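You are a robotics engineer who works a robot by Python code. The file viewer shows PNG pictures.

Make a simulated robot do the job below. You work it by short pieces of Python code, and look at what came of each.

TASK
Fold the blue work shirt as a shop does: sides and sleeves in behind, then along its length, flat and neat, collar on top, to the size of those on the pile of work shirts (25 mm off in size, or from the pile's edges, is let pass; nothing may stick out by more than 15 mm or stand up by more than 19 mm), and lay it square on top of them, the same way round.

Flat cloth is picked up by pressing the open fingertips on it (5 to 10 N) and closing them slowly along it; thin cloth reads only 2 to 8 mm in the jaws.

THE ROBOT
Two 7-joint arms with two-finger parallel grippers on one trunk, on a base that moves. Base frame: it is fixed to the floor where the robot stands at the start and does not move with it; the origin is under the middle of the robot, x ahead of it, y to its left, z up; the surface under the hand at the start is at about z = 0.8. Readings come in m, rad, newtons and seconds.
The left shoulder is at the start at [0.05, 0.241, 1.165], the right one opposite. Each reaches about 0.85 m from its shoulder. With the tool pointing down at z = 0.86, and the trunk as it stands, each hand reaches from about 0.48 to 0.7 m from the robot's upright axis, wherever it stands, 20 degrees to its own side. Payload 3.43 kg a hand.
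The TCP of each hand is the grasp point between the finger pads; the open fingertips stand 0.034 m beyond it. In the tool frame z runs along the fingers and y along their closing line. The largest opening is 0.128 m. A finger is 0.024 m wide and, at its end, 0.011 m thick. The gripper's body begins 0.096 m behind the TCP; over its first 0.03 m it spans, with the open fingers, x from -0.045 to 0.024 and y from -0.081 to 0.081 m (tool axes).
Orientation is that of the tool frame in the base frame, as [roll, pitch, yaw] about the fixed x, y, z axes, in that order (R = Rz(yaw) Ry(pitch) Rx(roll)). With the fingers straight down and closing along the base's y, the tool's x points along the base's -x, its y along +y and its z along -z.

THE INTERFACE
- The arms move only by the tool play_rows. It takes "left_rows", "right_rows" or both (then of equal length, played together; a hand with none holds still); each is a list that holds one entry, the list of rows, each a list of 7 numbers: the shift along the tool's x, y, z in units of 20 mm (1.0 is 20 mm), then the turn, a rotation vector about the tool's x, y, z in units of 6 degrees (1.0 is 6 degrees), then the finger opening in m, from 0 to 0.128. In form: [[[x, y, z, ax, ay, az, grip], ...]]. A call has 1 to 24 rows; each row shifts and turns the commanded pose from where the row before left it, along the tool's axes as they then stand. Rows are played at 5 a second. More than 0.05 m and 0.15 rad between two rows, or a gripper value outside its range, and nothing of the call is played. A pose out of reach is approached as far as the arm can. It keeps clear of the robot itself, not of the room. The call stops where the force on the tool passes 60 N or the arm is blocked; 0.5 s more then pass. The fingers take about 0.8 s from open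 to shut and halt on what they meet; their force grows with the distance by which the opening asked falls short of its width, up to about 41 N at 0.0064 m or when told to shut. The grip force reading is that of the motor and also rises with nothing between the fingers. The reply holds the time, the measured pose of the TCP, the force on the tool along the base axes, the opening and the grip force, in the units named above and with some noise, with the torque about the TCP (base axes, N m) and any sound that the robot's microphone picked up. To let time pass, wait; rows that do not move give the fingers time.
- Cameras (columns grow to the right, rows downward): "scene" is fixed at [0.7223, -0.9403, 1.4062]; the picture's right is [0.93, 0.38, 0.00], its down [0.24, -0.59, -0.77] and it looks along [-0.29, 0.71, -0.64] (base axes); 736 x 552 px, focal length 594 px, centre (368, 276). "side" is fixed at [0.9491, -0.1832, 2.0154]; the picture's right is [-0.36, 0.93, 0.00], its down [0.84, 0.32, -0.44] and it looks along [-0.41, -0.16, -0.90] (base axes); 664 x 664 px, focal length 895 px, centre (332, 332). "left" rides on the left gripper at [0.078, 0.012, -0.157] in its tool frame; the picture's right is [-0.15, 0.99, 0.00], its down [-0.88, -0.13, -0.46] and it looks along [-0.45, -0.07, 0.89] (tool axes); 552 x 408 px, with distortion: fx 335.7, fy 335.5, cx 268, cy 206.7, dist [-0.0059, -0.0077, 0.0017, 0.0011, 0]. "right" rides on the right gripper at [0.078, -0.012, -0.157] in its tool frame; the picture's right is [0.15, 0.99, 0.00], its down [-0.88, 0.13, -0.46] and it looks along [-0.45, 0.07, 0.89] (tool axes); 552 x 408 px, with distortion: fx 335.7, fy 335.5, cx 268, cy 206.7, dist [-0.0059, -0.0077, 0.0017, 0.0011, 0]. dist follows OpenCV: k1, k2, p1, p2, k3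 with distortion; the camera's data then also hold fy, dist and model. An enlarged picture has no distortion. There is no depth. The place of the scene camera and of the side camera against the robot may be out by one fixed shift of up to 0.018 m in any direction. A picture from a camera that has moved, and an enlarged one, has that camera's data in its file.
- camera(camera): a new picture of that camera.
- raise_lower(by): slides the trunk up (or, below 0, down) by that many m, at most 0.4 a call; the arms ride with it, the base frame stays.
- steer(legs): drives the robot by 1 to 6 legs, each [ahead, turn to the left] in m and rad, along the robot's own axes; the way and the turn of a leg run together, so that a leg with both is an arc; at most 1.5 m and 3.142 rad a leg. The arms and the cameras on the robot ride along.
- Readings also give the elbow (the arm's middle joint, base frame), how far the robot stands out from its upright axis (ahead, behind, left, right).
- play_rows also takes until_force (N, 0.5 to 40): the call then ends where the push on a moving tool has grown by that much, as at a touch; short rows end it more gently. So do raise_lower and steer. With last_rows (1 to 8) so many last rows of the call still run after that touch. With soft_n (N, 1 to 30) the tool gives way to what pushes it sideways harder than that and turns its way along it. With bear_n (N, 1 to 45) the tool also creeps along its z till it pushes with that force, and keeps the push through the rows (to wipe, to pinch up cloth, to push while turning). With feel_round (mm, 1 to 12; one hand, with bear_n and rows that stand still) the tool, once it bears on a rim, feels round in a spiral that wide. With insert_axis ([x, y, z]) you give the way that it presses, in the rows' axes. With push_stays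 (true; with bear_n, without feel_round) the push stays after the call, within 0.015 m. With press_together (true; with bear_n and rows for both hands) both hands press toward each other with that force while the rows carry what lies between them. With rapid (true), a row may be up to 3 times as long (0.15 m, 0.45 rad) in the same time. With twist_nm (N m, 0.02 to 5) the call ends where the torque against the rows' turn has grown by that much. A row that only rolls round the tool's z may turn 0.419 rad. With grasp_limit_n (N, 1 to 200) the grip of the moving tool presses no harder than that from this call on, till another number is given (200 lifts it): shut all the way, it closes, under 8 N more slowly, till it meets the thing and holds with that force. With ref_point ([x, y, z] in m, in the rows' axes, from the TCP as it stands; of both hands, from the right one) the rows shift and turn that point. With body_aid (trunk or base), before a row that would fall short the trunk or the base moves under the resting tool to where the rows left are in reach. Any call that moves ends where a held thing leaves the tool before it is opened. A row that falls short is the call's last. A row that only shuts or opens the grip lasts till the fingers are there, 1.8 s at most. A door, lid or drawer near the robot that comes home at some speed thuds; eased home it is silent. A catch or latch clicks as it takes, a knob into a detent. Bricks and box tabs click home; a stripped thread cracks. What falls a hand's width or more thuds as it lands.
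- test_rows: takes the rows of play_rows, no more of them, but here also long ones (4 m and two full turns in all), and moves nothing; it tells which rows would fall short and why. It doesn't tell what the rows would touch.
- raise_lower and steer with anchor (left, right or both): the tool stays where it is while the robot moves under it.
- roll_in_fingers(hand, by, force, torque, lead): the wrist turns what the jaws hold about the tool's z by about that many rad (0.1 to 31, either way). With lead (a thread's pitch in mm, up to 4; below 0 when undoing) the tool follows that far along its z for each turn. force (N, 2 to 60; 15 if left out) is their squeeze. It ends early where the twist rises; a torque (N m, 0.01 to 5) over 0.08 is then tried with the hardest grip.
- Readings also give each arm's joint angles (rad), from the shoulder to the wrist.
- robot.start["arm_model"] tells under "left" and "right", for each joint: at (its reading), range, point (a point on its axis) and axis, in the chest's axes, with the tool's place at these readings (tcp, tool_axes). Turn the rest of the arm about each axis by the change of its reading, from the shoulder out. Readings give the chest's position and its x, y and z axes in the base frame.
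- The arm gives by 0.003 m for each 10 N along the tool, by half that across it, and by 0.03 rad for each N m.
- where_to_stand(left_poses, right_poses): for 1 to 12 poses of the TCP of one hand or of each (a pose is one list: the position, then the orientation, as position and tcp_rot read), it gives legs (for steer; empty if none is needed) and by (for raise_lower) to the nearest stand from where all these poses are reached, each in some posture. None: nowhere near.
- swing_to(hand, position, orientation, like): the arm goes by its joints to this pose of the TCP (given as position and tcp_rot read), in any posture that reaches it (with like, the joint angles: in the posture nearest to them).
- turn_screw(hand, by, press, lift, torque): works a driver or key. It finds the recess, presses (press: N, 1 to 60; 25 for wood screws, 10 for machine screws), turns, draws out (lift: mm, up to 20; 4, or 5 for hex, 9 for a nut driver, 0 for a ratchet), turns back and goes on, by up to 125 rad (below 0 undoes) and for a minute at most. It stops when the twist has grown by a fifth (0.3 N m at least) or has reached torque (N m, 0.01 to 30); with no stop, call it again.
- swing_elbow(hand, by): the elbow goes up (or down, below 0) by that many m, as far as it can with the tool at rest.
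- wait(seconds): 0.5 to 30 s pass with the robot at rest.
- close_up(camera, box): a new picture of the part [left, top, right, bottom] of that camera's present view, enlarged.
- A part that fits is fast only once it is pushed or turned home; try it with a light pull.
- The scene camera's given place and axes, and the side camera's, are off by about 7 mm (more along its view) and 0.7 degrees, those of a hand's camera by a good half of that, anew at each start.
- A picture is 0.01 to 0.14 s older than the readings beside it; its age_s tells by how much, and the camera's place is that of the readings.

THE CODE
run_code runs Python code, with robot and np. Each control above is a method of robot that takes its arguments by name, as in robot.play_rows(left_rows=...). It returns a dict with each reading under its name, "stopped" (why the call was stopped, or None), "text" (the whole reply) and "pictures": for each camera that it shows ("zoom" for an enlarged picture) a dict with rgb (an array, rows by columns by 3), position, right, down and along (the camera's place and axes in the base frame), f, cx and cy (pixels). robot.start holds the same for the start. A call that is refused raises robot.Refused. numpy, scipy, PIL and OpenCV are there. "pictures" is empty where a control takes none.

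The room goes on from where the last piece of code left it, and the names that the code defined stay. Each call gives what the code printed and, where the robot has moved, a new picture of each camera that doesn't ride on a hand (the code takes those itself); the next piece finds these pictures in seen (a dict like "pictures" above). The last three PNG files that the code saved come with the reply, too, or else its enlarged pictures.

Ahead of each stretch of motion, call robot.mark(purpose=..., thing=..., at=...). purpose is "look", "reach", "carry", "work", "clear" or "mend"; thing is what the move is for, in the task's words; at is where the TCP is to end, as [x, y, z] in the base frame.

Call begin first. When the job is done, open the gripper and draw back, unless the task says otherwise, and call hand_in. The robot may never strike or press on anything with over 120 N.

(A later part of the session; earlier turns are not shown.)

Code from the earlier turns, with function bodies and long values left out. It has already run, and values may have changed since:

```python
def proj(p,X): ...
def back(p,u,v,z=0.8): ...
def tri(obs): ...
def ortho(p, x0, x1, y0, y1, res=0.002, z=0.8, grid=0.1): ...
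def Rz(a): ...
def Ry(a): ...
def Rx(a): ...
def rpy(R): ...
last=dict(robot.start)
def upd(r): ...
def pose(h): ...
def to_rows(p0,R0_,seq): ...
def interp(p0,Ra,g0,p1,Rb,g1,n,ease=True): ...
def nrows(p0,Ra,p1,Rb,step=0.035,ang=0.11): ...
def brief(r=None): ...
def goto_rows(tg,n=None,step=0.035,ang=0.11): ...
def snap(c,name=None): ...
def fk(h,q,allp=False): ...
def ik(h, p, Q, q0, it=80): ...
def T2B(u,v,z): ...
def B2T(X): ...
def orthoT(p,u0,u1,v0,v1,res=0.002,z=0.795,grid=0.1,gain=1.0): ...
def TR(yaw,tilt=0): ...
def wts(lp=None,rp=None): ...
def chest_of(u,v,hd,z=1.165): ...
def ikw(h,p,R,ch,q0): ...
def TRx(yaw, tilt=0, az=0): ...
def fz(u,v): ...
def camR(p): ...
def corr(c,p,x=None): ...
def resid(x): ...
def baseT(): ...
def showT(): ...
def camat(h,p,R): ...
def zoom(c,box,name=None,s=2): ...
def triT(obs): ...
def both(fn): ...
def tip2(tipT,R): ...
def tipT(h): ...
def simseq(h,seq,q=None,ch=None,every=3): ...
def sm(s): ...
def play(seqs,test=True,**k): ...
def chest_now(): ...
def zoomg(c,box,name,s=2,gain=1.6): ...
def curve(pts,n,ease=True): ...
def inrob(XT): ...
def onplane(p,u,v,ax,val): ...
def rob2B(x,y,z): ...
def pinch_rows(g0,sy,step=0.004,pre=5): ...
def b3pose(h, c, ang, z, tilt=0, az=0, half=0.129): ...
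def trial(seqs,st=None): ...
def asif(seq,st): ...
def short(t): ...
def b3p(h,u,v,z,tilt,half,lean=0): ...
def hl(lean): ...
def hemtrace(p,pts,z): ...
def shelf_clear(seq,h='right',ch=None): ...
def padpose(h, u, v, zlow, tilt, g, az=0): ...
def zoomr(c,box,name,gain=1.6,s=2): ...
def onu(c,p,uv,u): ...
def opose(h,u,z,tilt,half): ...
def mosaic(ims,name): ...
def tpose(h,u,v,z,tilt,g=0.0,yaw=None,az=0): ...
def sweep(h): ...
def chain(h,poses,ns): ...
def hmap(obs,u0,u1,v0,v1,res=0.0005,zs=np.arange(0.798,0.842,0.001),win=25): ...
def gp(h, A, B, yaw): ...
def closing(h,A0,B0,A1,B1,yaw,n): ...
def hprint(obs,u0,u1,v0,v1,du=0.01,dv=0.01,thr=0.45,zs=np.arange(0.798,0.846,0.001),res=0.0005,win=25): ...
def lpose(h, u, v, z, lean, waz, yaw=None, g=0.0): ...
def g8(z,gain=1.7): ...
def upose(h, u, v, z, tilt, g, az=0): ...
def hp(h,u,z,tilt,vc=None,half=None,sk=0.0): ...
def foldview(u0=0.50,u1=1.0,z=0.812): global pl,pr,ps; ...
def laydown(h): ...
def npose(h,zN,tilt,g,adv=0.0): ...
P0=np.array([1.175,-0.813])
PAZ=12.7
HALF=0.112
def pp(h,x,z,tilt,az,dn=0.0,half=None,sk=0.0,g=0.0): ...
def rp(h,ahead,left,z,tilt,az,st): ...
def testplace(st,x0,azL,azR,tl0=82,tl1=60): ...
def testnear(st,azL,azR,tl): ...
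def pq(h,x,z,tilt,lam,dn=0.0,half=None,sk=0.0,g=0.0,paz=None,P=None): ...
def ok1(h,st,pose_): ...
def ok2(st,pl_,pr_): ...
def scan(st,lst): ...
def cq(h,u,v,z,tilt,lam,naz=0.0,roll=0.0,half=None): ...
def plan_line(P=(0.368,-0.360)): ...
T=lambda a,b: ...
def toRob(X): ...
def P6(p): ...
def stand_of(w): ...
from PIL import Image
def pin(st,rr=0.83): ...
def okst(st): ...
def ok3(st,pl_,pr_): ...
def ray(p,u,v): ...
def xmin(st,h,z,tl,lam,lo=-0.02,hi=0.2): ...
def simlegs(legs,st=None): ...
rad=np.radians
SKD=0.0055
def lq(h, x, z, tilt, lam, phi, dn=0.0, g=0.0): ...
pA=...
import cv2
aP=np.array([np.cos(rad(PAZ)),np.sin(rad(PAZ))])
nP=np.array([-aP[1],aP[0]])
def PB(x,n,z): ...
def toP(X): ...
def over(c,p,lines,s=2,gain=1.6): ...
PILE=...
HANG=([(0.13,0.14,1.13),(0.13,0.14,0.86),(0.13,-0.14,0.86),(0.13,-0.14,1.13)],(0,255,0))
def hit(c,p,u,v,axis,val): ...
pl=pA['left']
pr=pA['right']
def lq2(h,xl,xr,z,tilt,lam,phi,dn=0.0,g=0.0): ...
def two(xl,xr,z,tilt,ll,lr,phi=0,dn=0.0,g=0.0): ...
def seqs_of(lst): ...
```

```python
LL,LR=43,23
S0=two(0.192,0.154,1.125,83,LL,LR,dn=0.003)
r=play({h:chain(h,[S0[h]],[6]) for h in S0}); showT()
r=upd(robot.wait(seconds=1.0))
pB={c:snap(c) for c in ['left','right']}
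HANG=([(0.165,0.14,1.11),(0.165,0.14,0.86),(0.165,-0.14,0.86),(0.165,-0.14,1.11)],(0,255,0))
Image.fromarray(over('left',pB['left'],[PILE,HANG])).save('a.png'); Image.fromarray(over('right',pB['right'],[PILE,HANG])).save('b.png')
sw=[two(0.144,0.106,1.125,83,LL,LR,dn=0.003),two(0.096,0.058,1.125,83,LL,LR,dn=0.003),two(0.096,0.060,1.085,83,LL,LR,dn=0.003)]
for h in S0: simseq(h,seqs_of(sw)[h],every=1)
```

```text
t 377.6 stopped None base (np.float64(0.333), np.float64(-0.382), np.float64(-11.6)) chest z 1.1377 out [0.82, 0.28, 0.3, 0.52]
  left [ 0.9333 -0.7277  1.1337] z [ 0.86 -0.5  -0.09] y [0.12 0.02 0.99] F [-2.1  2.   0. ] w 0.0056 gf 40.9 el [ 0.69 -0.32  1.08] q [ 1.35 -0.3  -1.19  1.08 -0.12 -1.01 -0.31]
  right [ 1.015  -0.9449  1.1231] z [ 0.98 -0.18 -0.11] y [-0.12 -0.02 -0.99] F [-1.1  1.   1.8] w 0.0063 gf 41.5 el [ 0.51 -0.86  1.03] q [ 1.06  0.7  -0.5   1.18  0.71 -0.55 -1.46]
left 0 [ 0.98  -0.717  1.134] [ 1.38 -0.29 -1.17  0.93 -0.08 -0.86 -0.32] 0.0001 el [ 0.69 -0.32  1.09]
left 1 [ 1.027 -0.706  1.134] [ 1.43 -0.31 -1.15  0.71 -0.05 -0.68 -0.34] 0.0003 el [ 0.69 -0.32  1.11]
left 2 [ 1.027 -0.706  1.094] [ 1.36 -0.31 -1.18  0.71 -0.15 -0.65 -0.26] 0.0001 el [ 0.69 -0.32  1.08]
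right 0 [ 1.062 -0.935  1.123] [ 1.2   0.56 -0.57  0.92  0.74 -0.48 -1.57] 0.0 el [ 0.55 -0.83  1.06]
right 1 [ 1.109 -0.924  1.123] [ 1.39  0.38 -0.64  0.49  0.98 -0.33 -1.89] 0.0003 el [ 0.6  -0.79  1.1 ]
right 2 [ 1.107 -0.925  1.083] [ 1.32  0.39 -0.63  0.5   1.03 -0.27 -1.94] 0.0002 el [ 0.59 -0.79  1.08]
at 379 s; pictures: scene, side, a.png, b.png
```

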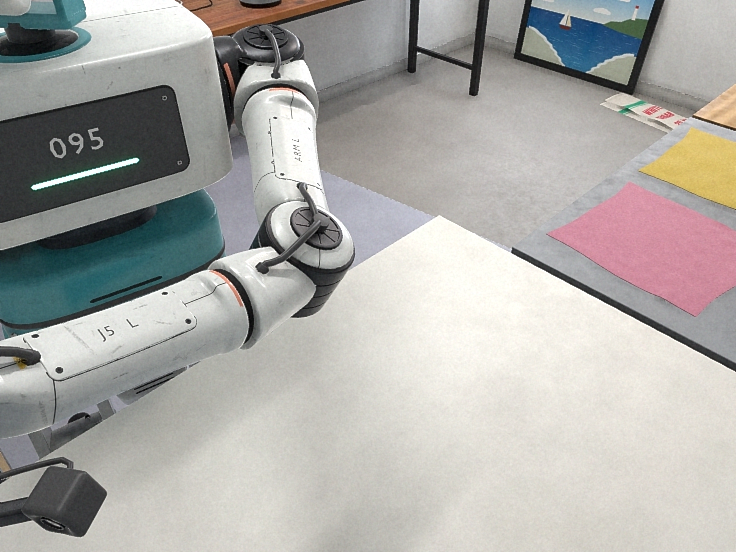

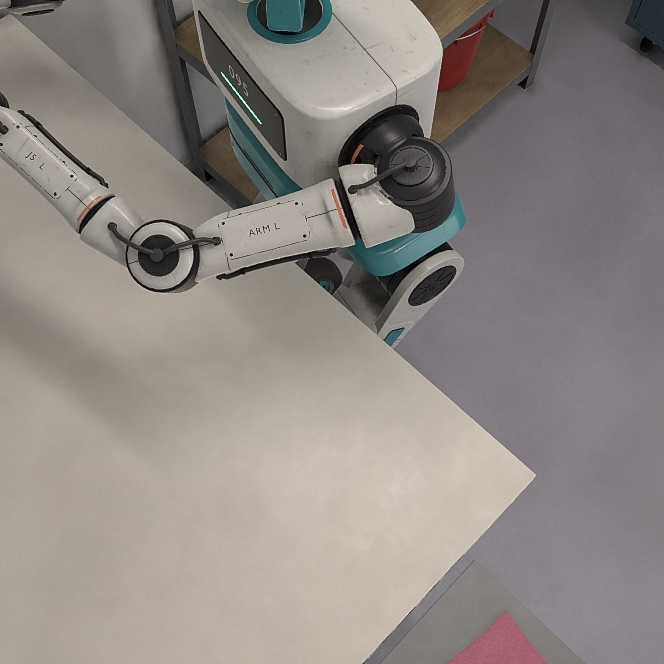

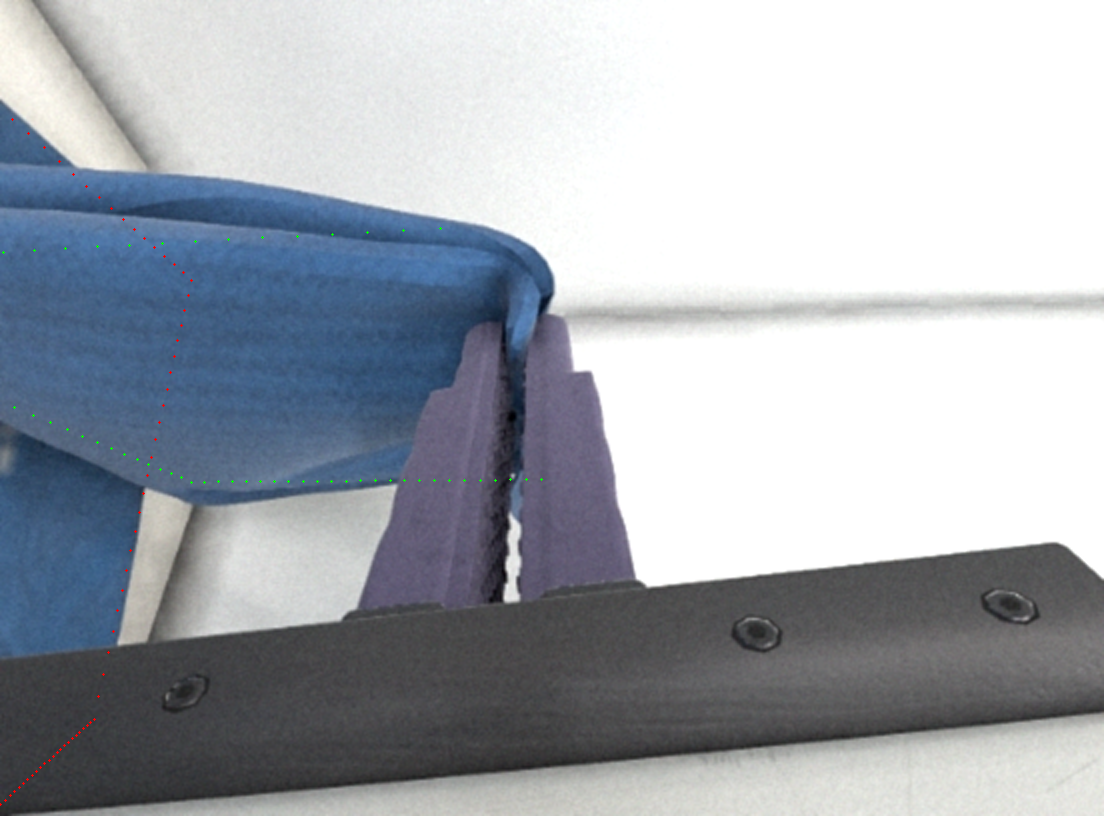

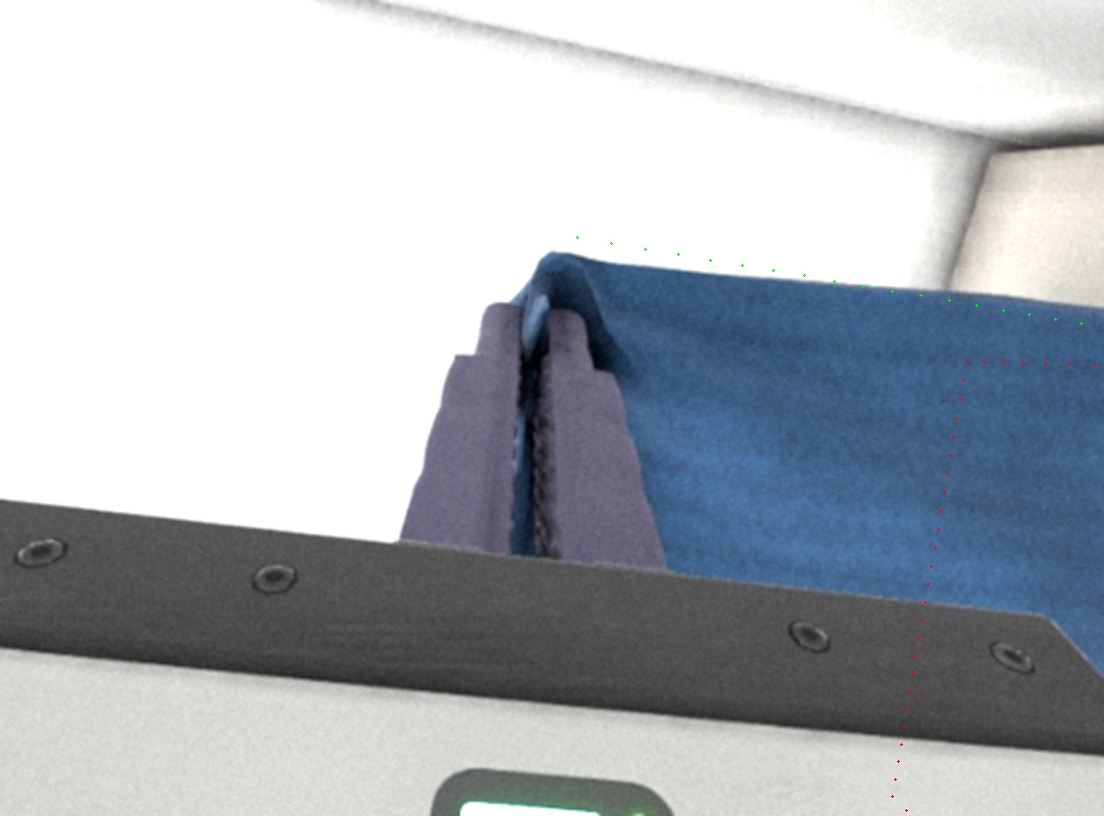

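```python
dn=0.003
sw=[two(0.143,0.105,1.125,83,43,24.5,0,dn),two(0.098,0.060,1.125,83,44,26.5,0,dn),two(0.098,0.060,1.078,83,44,26.5,0,dn),
    two(0.106,0.076,1.045,80,44,25,5,dn),two(0.131,0.107,1.018,77,44,23,15,0.002),two(0.156,0.138,0.993,73,44,21,25,0.002),two(0.180,0.168,0.969,68,44,19,35,0.001)]
s=seqs_of(sw)
for h in s:
    rows=np.array(to_rows(*pose(h),s[h])); print(h,(np.linalg.norm(rows[:,:3],axis=1)*0.02).round(4),(np.linalg.norm(rows[:,3:6],axis=1)*6).round(1))
    simseq(h,s[h][:3],every=1)
print(short(trial(s)))
ok=all((np.linalg.norm(np.array(to_rows(*pose(h),s[h]))[:,:3],axis=1)*0.02).max()<0.0497 for h in s)
print(ok)
if ok:
    t0=last['time_s']
    r=play(s); showT(); print(last['time_s']-t0)
    pC={c:snap(c) for c in ['left','right']}
    Image.fromarray(over('left',pC['left'],[PILE])).save('a.png'); Image.fromarray(over('right',pC['right'],[PILE])).save('b.png')
```

```text
left [0.0493 0.0454 0.047  0.0328 0.0365 0.0348 0.033 ] [0.3 1.  0.  3.  3.  4.  5. ]
left 0 [ 0.981 -0.717  1.134] [ 1.38 -0.29 -1.17  0.93 -0.08 -0.85 -0.32] 0.0001 el [ 0.69 -0.32  1.09]
left 1 [ 1.026 -0.706  1.133] [ 1.43 -0.29 -1.15  0.74 -0.03 -0.67 -0.36] 0.0002 el [ 0.69 -0.32  1.1 ]
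left 2 [ 1.026 -0.706  1.086] [ 1.34 -0.29 -1.18  0.73 -0.16 -0.63 -0.25] 0.0001 el [ 0.69 -0.32  1.08]
right [0.0494 0.0455 0.047  0.0351 0.0394 0.0375 0.0354] [1.5 2.  0.  3.4 3.6 4.5 5.4]
right 0 [ 1.063 -0.934  1.123] [ 1.19  0.54 -0.55  0.93  0.64 -0.49 -1.5 ] 0.0 el [ 0.55 -0.83  1.05]
right 1 [ 1.107 -0.923  1.123] [ 1.35  0.37 -0.59  0.57  0.63 -0.36 -1.58] 0.0002 el [ 0.6  -0.79  1.09]
right 2 [ 1.107 -0.923  1.076] [ 1.28  0.37 -0.59  0.56  0.63 -0.27 -1.58] 0.0003 el [ 0.59 -0.78  1.07]
every row is in reach
True
t 380.5 stopped None base (np.float64(0.333), np.float64(-0.382), np.float64(-11.6)) chest z 1.1388 out [0.81, 0.28, 0.3, 0.54]
  left [ 0.9434 -0.7255  0.9823] z [ 0.81 -0.53 -0.26] y [0.36 0.09 0.93] F [0.3 0.6 1.4] w 0.0056 gf 40.6 el [ 0.67 -0.31  1.03] q [ 1.16 -0.28 -1.27  0.97 -0.11 -0.85 -0.11]
  right [ 1.0066 -0.9531  0.9773] z [ 0.93 -0.12 -0.35] y [-0.36 -0.08 -0.93] F [-0.7  0.3  2.9] w 0.0061 gf 41.3 el [ 0.5  -0.86  1.02] q [ 0.98  0.73 -0.63  1.04  0.98 -0.54 -1.74]
1.8999999999999773
at 381 s; pictures: scene, side, a.png, b.png
```

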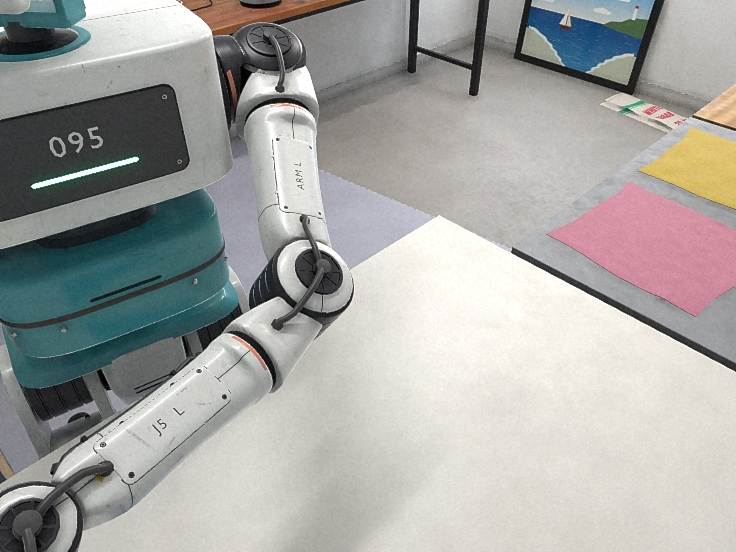

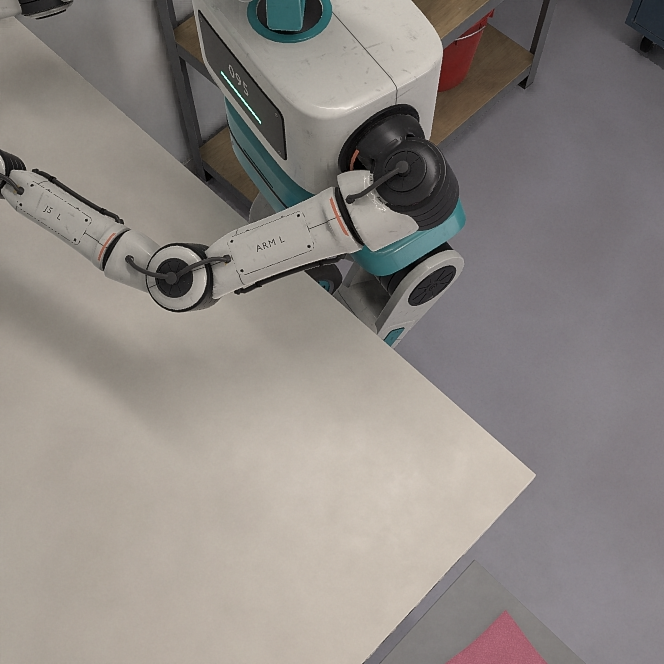

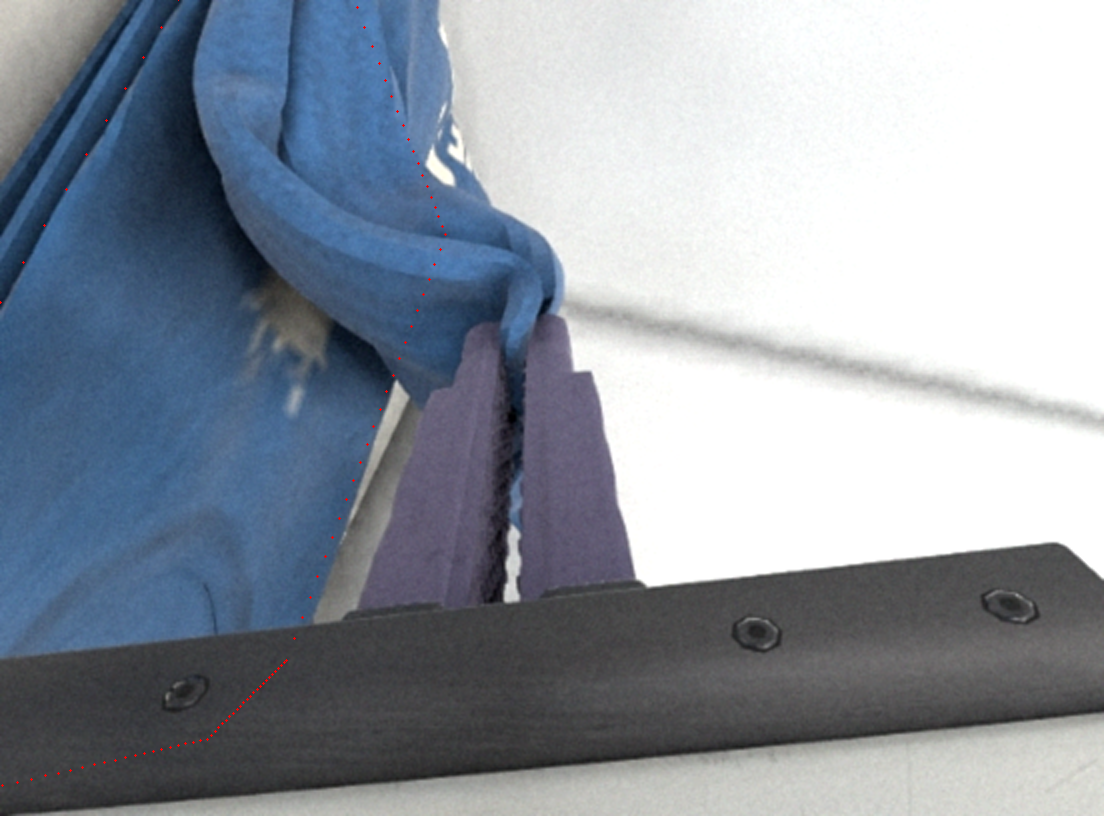

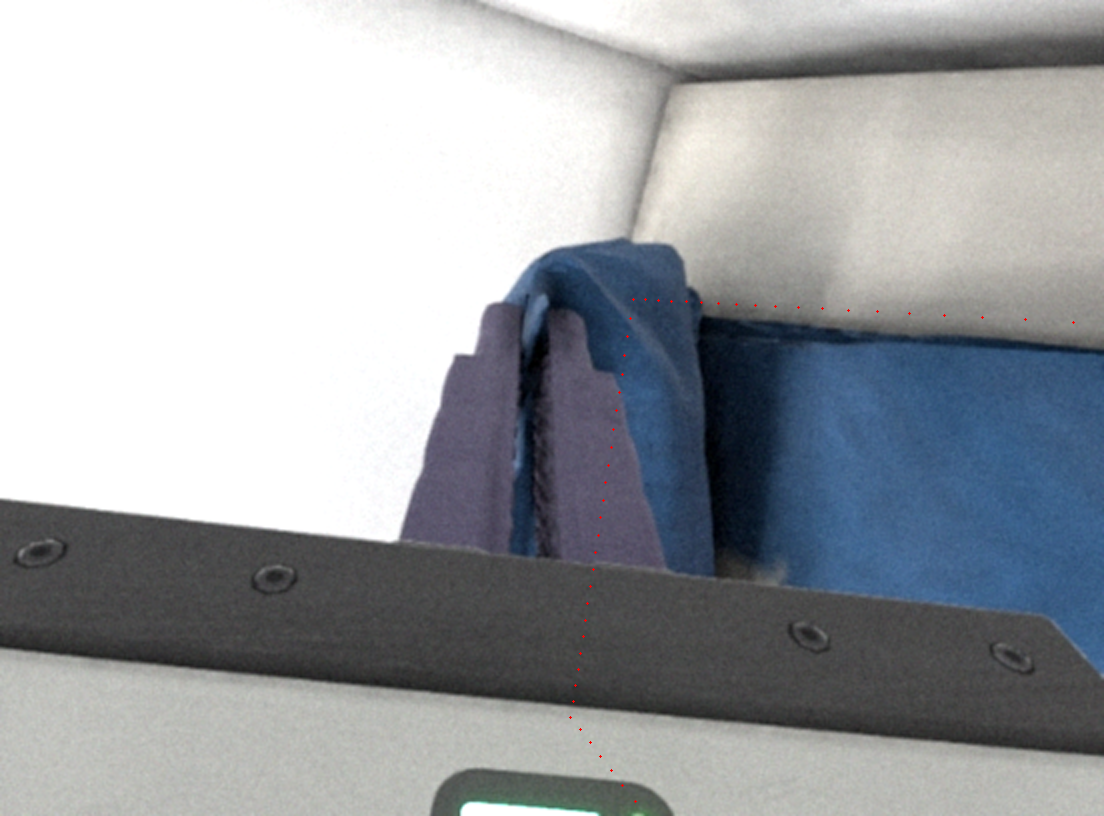

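```python
pl=pC['left']; pr=pC['right']
for n in(0.14,0.16):
    print('left lower edge',[hit('left',pl,u/2,v/2,1,n).tolist() for u,v in[(380,350),(300,290),(230,190),(195,80),(210,0)]])
    print('left upper',[hit('left',pl,u/2,v/2,1,n).tolist() for u,v in[(440,235),(340,205),(285,160),(292,0)]])
for z in(0.83,0.85): print('silhouette',[hit('left',pl,u/2,v/2,2,z).tolist() for u,v in[(490,205),(460,120),(440,0)]])
for z in(0.826,0.835): print('right pic',[hit('right',pr,u/2,v/2,2,z).tolist() for u,v in[(690,290),(705,320),(712,560),(900,342),(1100,352),(760,322)]])
for n in(-0.14,-0.16): print('right edge',[hit('right',pr,u/2,v/2,1,n).tolist() for u,v in[(560,250),(625,240),(675,247),(690,290)]])
def upright(c,p,s=2,gain=1.7):
    im=np.clip(p['rgb']*gain,0,255).astype(np.uint8)
    return np.rot90(im,1 if c=='left' else -1)
zl=robot.close_up(camera='left',box=[0,0,300,300])['pictures']['zoom']; zr=robot.close_up(camera='right',box=[230,80,500,300])['pictures']['zoom']
for c,z,nm in(('left',zl,'a.png'),('right',zr,'b.png')):
    im=Image.fromarray(np.ascontiguousarray(upright(c,z))); im.resize((im.width*2,im.height*2),Image.BICUBIC).save(nm)
```

```text
left lower edge [[0.202, 0.14, 0.943], [0.19, 0.14, 0.915], [0.164, 0.14, 0.882], [0.128, 0.14, 0.852], [0.096, 0.14, 0.842]]
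left upper [[0.166, 0.14, 0.948], [0.162, 0.14, 0.916], [0.151, 0.14, 0.894], [0.091, 0.14, 0.871]]
left lower edge [[0.209, 0.16, 0.953], [0.199, 0.16, 0.929], [0.176, 0.16, 0.899], [0.145, 0.16, 0.873], [0.117, 0.16, 0.865]]
left upper [[0.177, 0.16, 0.957], [0.174, 0.16, 0.929], [0.165, 0.16, 0.91], [0.112, 0.16, 0.89]]
silhouette [[-0.072, -0.199, 0.83], [-0.061, -0.086, 0.83], [-0.077, -0.003, 0.83]]
silhouette [[-0.037, -0.147, 0.85], [-0.027, -0.045, 0.85], [-0.041, 0.029, 0.85]]
right pic [[0.056, -0.145, 0.826], [0.073, -0.13, 0.826], [0.108, -0.014, 0.826], [0.186, -0.128, 0.826], [0.248, -0.13, 0.826], [0.112, -0.131, 0.826]]
right pic [[0.068, -0.144, 0.835], [0.084, -0.129, 0.835], [0.118, -0.018, 0.835], [0.193, -0.128, 0.835], [0.252, -0.13, 0.835], [0.122, -0.13, 0.835]]
right edge [[0.171, -0.14, 0.96], [0.215, -0.14, 0.964], [0.219, -0.14, 0.953], [0.111, -0.14, 0.867]]
right edge [[-0.006, -0.16, 0.876], [0.08, -0.16, 0.885], [0.089, -0.16, 0.863], [-0.122, -0.16, 0.694]]
at 381 s; pictures: a.png, b.png
```

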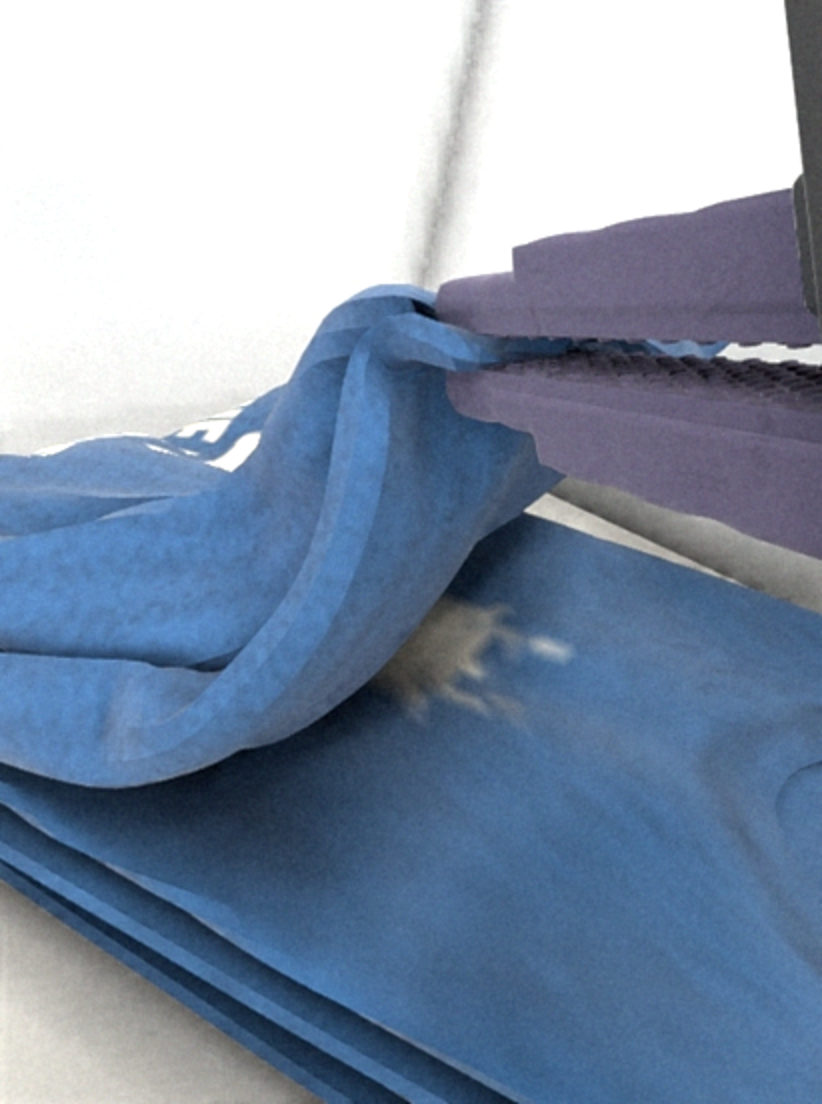

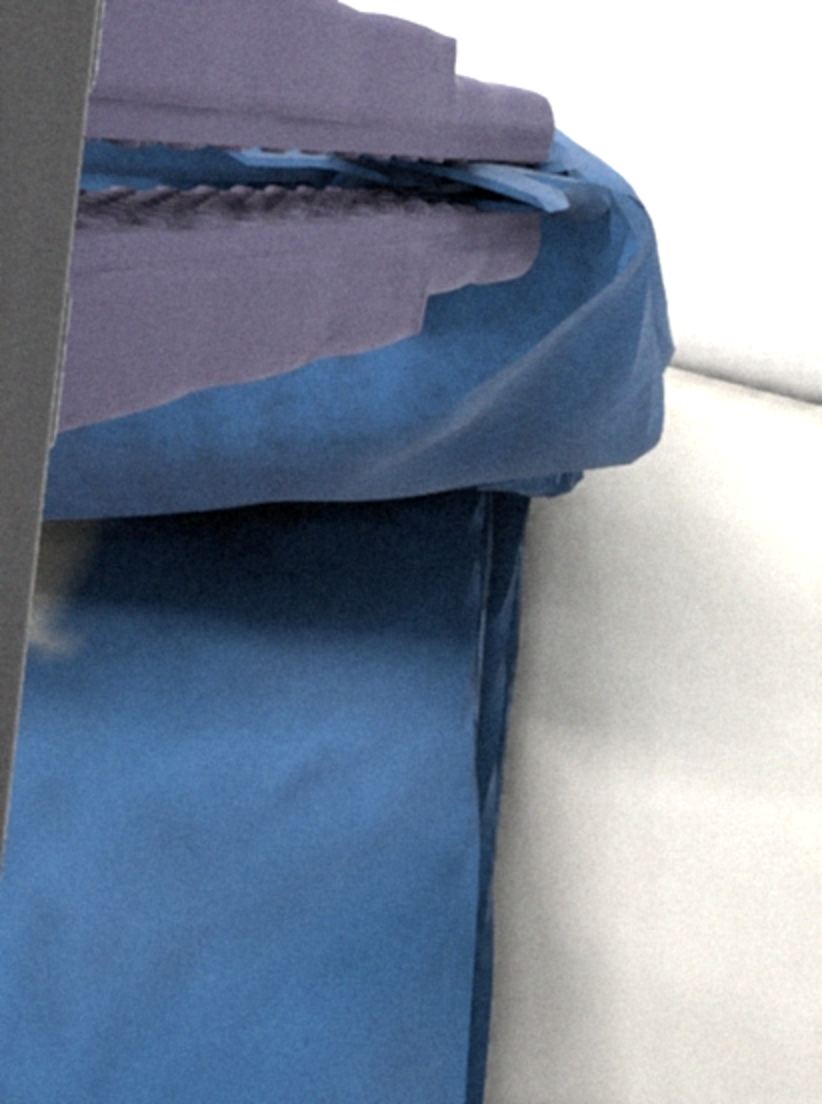

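```python
pa=[two(0.200,0.193,0.948,63,44,17,42,0.003),two(0.220,0.216,0.928,57,44.5,15,50,0.005),two(0.237,0.235,0.912,51,45,13,57,0.006),two(0.250,0.250,0.900,45,45,12,62,0.007)]
s={h:chain(h,[d[h] for d in pa],[1,1,1,1]) for h in('left','right')}
r=play(s); showT()
pD={c:snap(c) for c in ['left','right']}
for c,nm in(('left','a.png'),('right','b.png')):
    Image.fromarray(np.ascontiguousarray(np.rot90(over(c,pD[c],[PILE]),1 if c=='left' else -1))).save(nm)
```

```text
t 382.0 stopped None base (np.float64(0.333), np.float64(-0.382), np.float64(-11.6)) chest z 1.1388 out [0.74, 0.28, 0.3, 0.56]
  left [ 0.8785 -0.7325  0.9202] z [ 0.64 -0.58 -0.5 ] y [0.69 0.15 0.71] F [-0.7  1.1  0.7] w 0.0056 gf 41.3 el [ 0.66 -0.3   1.  ] q [ 1.06 -0.26 -1.21  1.1   0.18 -0.95 -0.1 ]
  right [ 0.9345 -0.9674  0.9211] z [ 0.72 -0.05 -0.69] y [-0.69 -0.15 -0.71] F [0.5 0.  1.7] w 0.0061 gf 41.2 el [ 0.48 -0.89  1.04] q [ 1.03  0.85 -0.71  1.08  1.14 -0.95 -1.9 ]
at 382 s; pictures: scene, side, a.png, b.png
```

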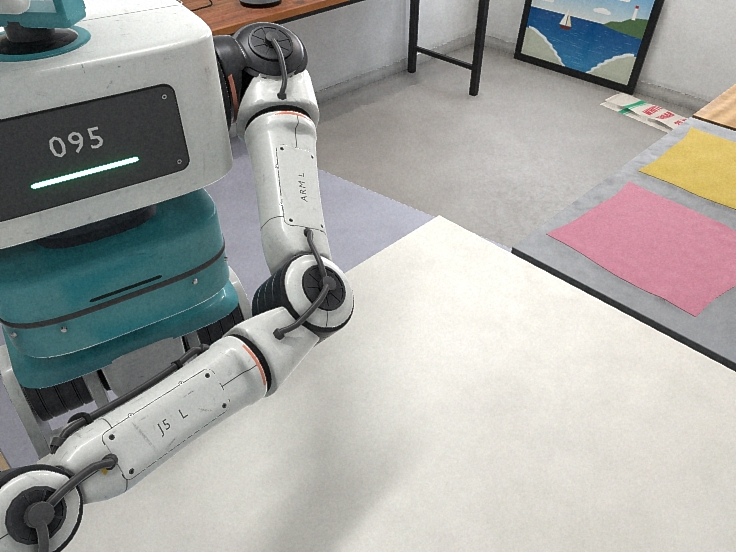

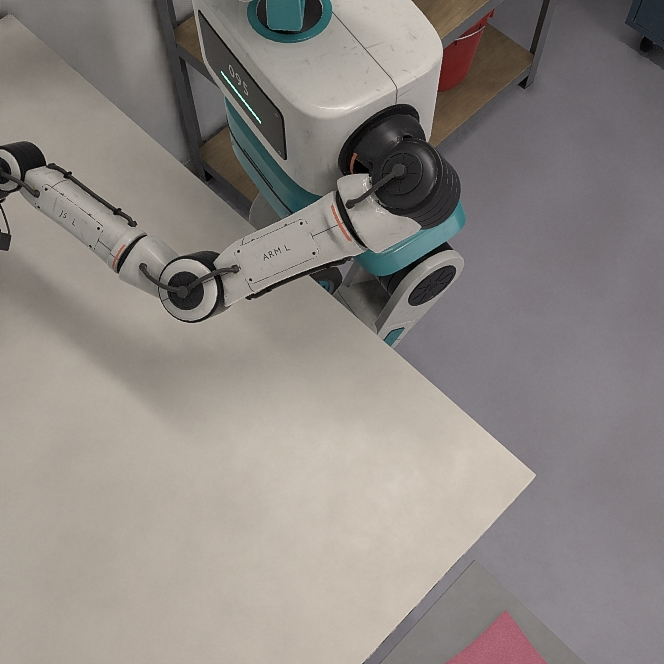

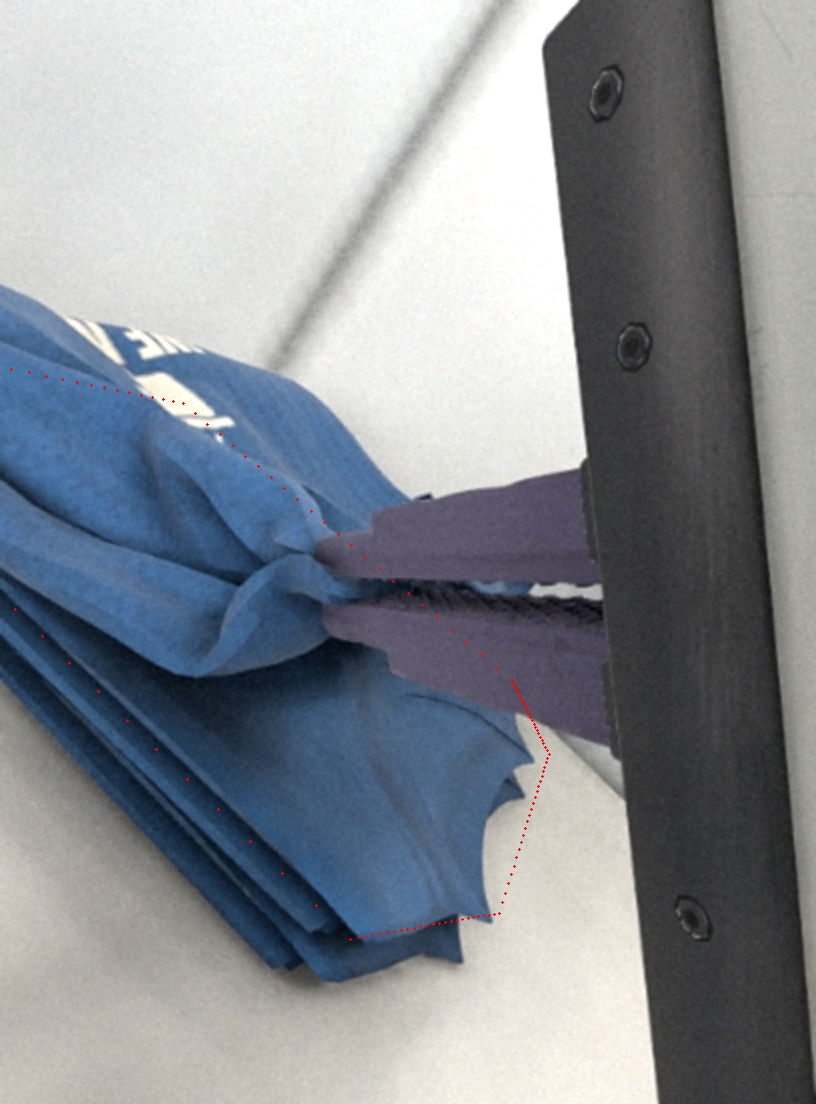

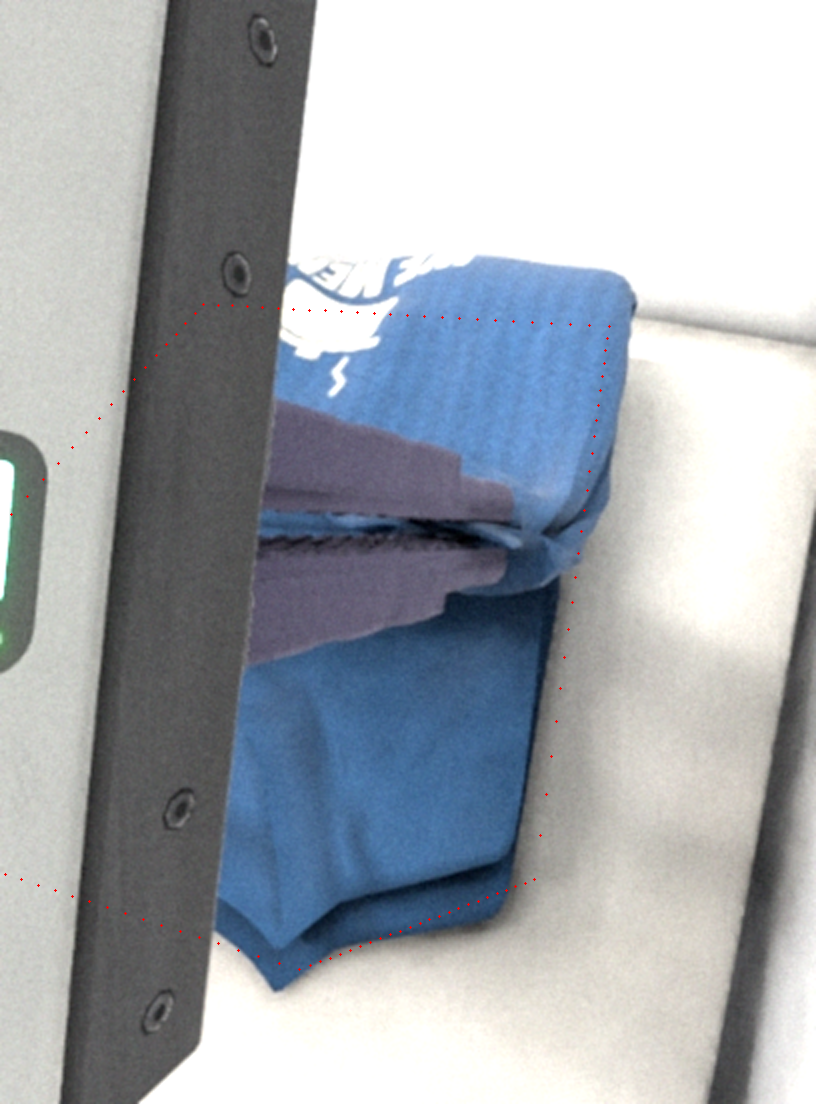

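```python
zl=robot.close_up(camera='left',box=[280,0,440,200])['pictures']['zoom']; zr=robot.close_up(camera='right',box=[100,80,260,280])['pictures']['zoom']
for c,z,nm in(('left',zl,'a.png'),('right',zr,'b.png')):
    im=Image.fromarray(np.clip(z['rgb']*1.4,0,255).astype(np.uint8)); im.resize((im.width*2,im.height*2),Image.BICUBIC).save(nm); print(im.size)
```

```text
(552, 411)
(552, 411)
at 382 s; pictures: a.png, b.png
```

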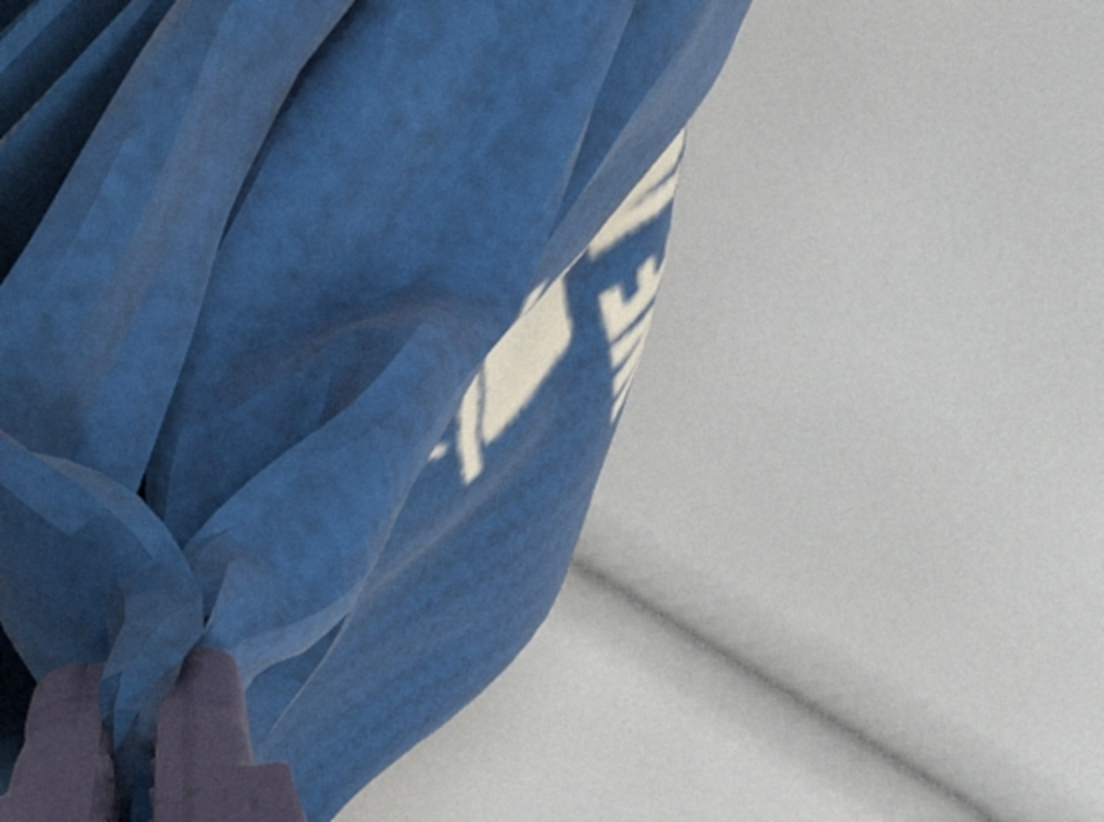

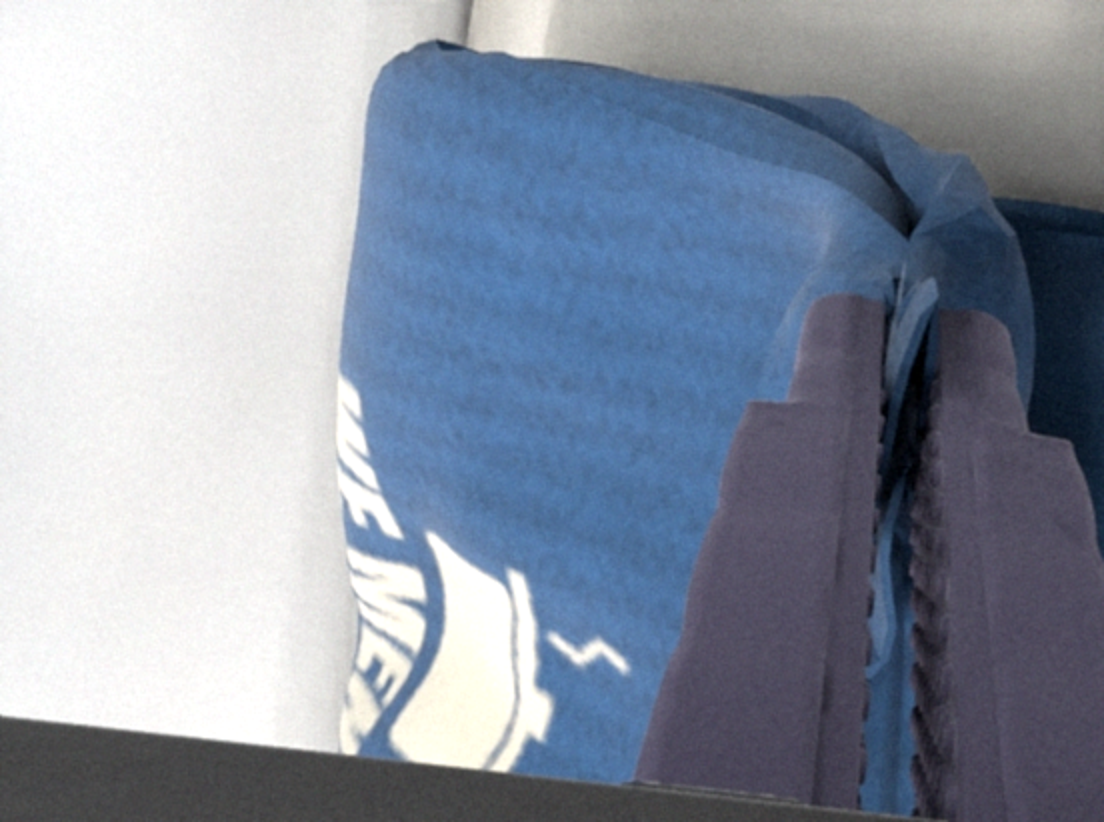

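```python
def triP(obs):
    X,res=triT(obs); return toP(T2B(*X)).round(3),np.round(res,1).tolist()
for nm,a,b in[('lid tip',(470,482),(515,570)),('pot corner',(568,335),(430,533)),('E',(603,295),(398,540))]:
    print(nm,triP([('left',zl,a[0]/2,a[1]/2),('right',zr,b[0]/2,b[1]/2)]))
for z in(0.85,0.87,0.89): print(z,[hit('right',zr,u/2,v/2,2,z).tolist() for u,v in[(375,85),(340,380),(340,740)]])
```

```text
lid tip (array([ 0.03 , -0.073,  0.828]), [[7.1, -83.2], [1.3, -116.8]])
pot corner (array([-0.199, -0.146,  0.744]), [[26.3, -186.2], [-6.9, -230.5]])
E (array([-0.325, -0.182,  0.702]), [[39.0, -234.8], [-10.9, -272.8]])
0.85 [[-0.019, -0.138, 0.85], [-0.036, -0.046, 0.85], [-0.028, 0.075, 0.85]]
0.87 [[0.022, -0.138, 0.87], [0.007, -0.056, 0.87], [0.014, 0.053, 0.87]]
0.89 [[0.063, -0.138, 0.89], [0.05, -0.065, 0.89], [0.056, 0.032, 0.89]]
at 382 s; pictures: none, as the robot has not moved
```

```python
import linecache
def ray(p,u,v):
    x=(u-p['cx'])/p['f']; y=(v-p['cy'])/p.get('fy',p['f'])
    if p.get('dist') is not None:
        K=np.array([[p['f'],0,p['cx']],[0,p.get('fy',p['f']),p['cy']],[0,0,1]])
        x,y=cv2.undistortPoints(np.array([[[u,v]]],float),K,np.array(p['dist']))[0,0]
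    d=p['along']+x*p['right']+y*p['down']; return d/np.linalg.norm(d)
for nm,a,b in[('lid tip',(470,482),(515,570)),('pot corner',(568,335),(430,533)),('E',(603,295),(398,540)),('W',(615,418),(340,378))]:
    print(nm,triP([('left',zl,a[0]/2,a[1]/2),('right',zr,b[0]/2,b[1]/2)]))
# pile corners seen by both
def unrot(c,u,v): # from the rotated 2x picture back to the raw one
    return ((1103-v)/2,u/2) if c=='left' else (v/2,(815-u)/2)
print('pile right collar tip',triP([('left',pD['left'],*unrot('left',533,762)),('right',pD['right'],*unrot('right',280,947))]))
print('lower right collar tip',triP([('left',pD['left'],*unrot('left',524,798)),('right',pD['right'],*unrot('right',278,991))]))
for z in(0.822,0.828):
    print(z,'L tip',hit('left',pD['left'],*unrot('left',491,922),2,z),'L shoulder',hit('left',pD['left'],*unrot('left',360,938),2,z),'R shoulder',hit('right',pD['right'],*unrot('right',503,858),2,z),'edgeR',hit('right',pD['right'],*unrot('right',552,600),2,z),'edgeL',hit('left',pD['left'],*unrot('left',150,725),2,z))
```

```text
lid tip (array([ 0.108, -0.03 ,  0.873]), [[-0.2, -0.1], [-0.2, 0.0]])
pot corner (array([ 0.057, -0.024,  0.869]), [[-1.3, -0.1], [-1.3, 0.1]])
E (array([ 0.045, -0.019,  0.871]), [[-0.8, -0.1], [-0.7, 0.1]])
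W (array([ 0.044, -0.064,  0.886]), [[1.8, 0.1], [2.3, 0.0]])
pile right collar tip (array([ 0.355, -0.068,  0.82 ]), [[-0.1, 0.1], [-0.3, -0.1]])
lower right collar tip (array([ 0.365, -0.067,  0.8  ]), [[0.1, -0.1], [0.2, 0.1]])
0.822 L tip [0.36  0.079 0.822] L shoulder [0.323 0.131 0.822] R shoulder [ 0.315 -0.129  0.822] edgeR [ 0.211 -0.131  0.822] edgeL [0.23  0.128 0.822]
0.828 L tip [0.358 0.088 0.828] L shoulder [0.322 0.138 0.828] R shoulder [ 0.317 -0.129  0.828] edgeR [ 0.216 -0.131  0.828] edgeL [0.233 0.136 0.828]
at 382 s; pictures: none, as the robot has not moved
```

```python
pa=[two(0.264,0.264,0.888,43,45,12,70,0.007),two(0.278,0.278,0.876,41,45,12,77,0.007),two(0.290,0.290,0.866,40,45,12,83,0.007)]
s={h:chain(h,[d[h] for d in pa],[1,1,1]) for h in('left','right')}
r=play(s); showT()
pE={c:snap(c) for c in ['left','right']}
for c,nm in(('left','a.png'),('right','b.png')):
    Image.fromarray(np.ascontiguousarray(np.rot90(over(c,pE[c],[PILE],gain=1.4),1 if c=='left' else -1))).save(nm)
```

```text
t 383.3 stopped None base (np.float64(0.333), np.float64(-0.382), np.float64(-11.6)) chest z 1.1378 out [0.71, 0.28, 0.3, 0.57]
  left [ 0.8408 -0.7427  0.8857] z [ 0.6  -0.59 -0.54] y [0.75 0.17 0.64] F [0.1 1.2 1.7] w 0.0056 gf 40.9 el [ 0.66 -0.31  1.  ] q [ 1.07 -0.26 -1.35  1.12  0.23 -0.95  0.08]
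  right [ 0.898  -0.9756  0.8919] z [ 0.66 -0.06 -0.75] y [-0.75 -0.17 -0.64] F [ 1.2 -0.5  1.5] w 0.0061 gf 41.3 el [ 0.45 -0.9   1.04] q [ 0.95  0.92 -0.72  1.16  1.16 -0.99 -1.89]
at 384 s; pictures: scene, side, a.png, b.png
```

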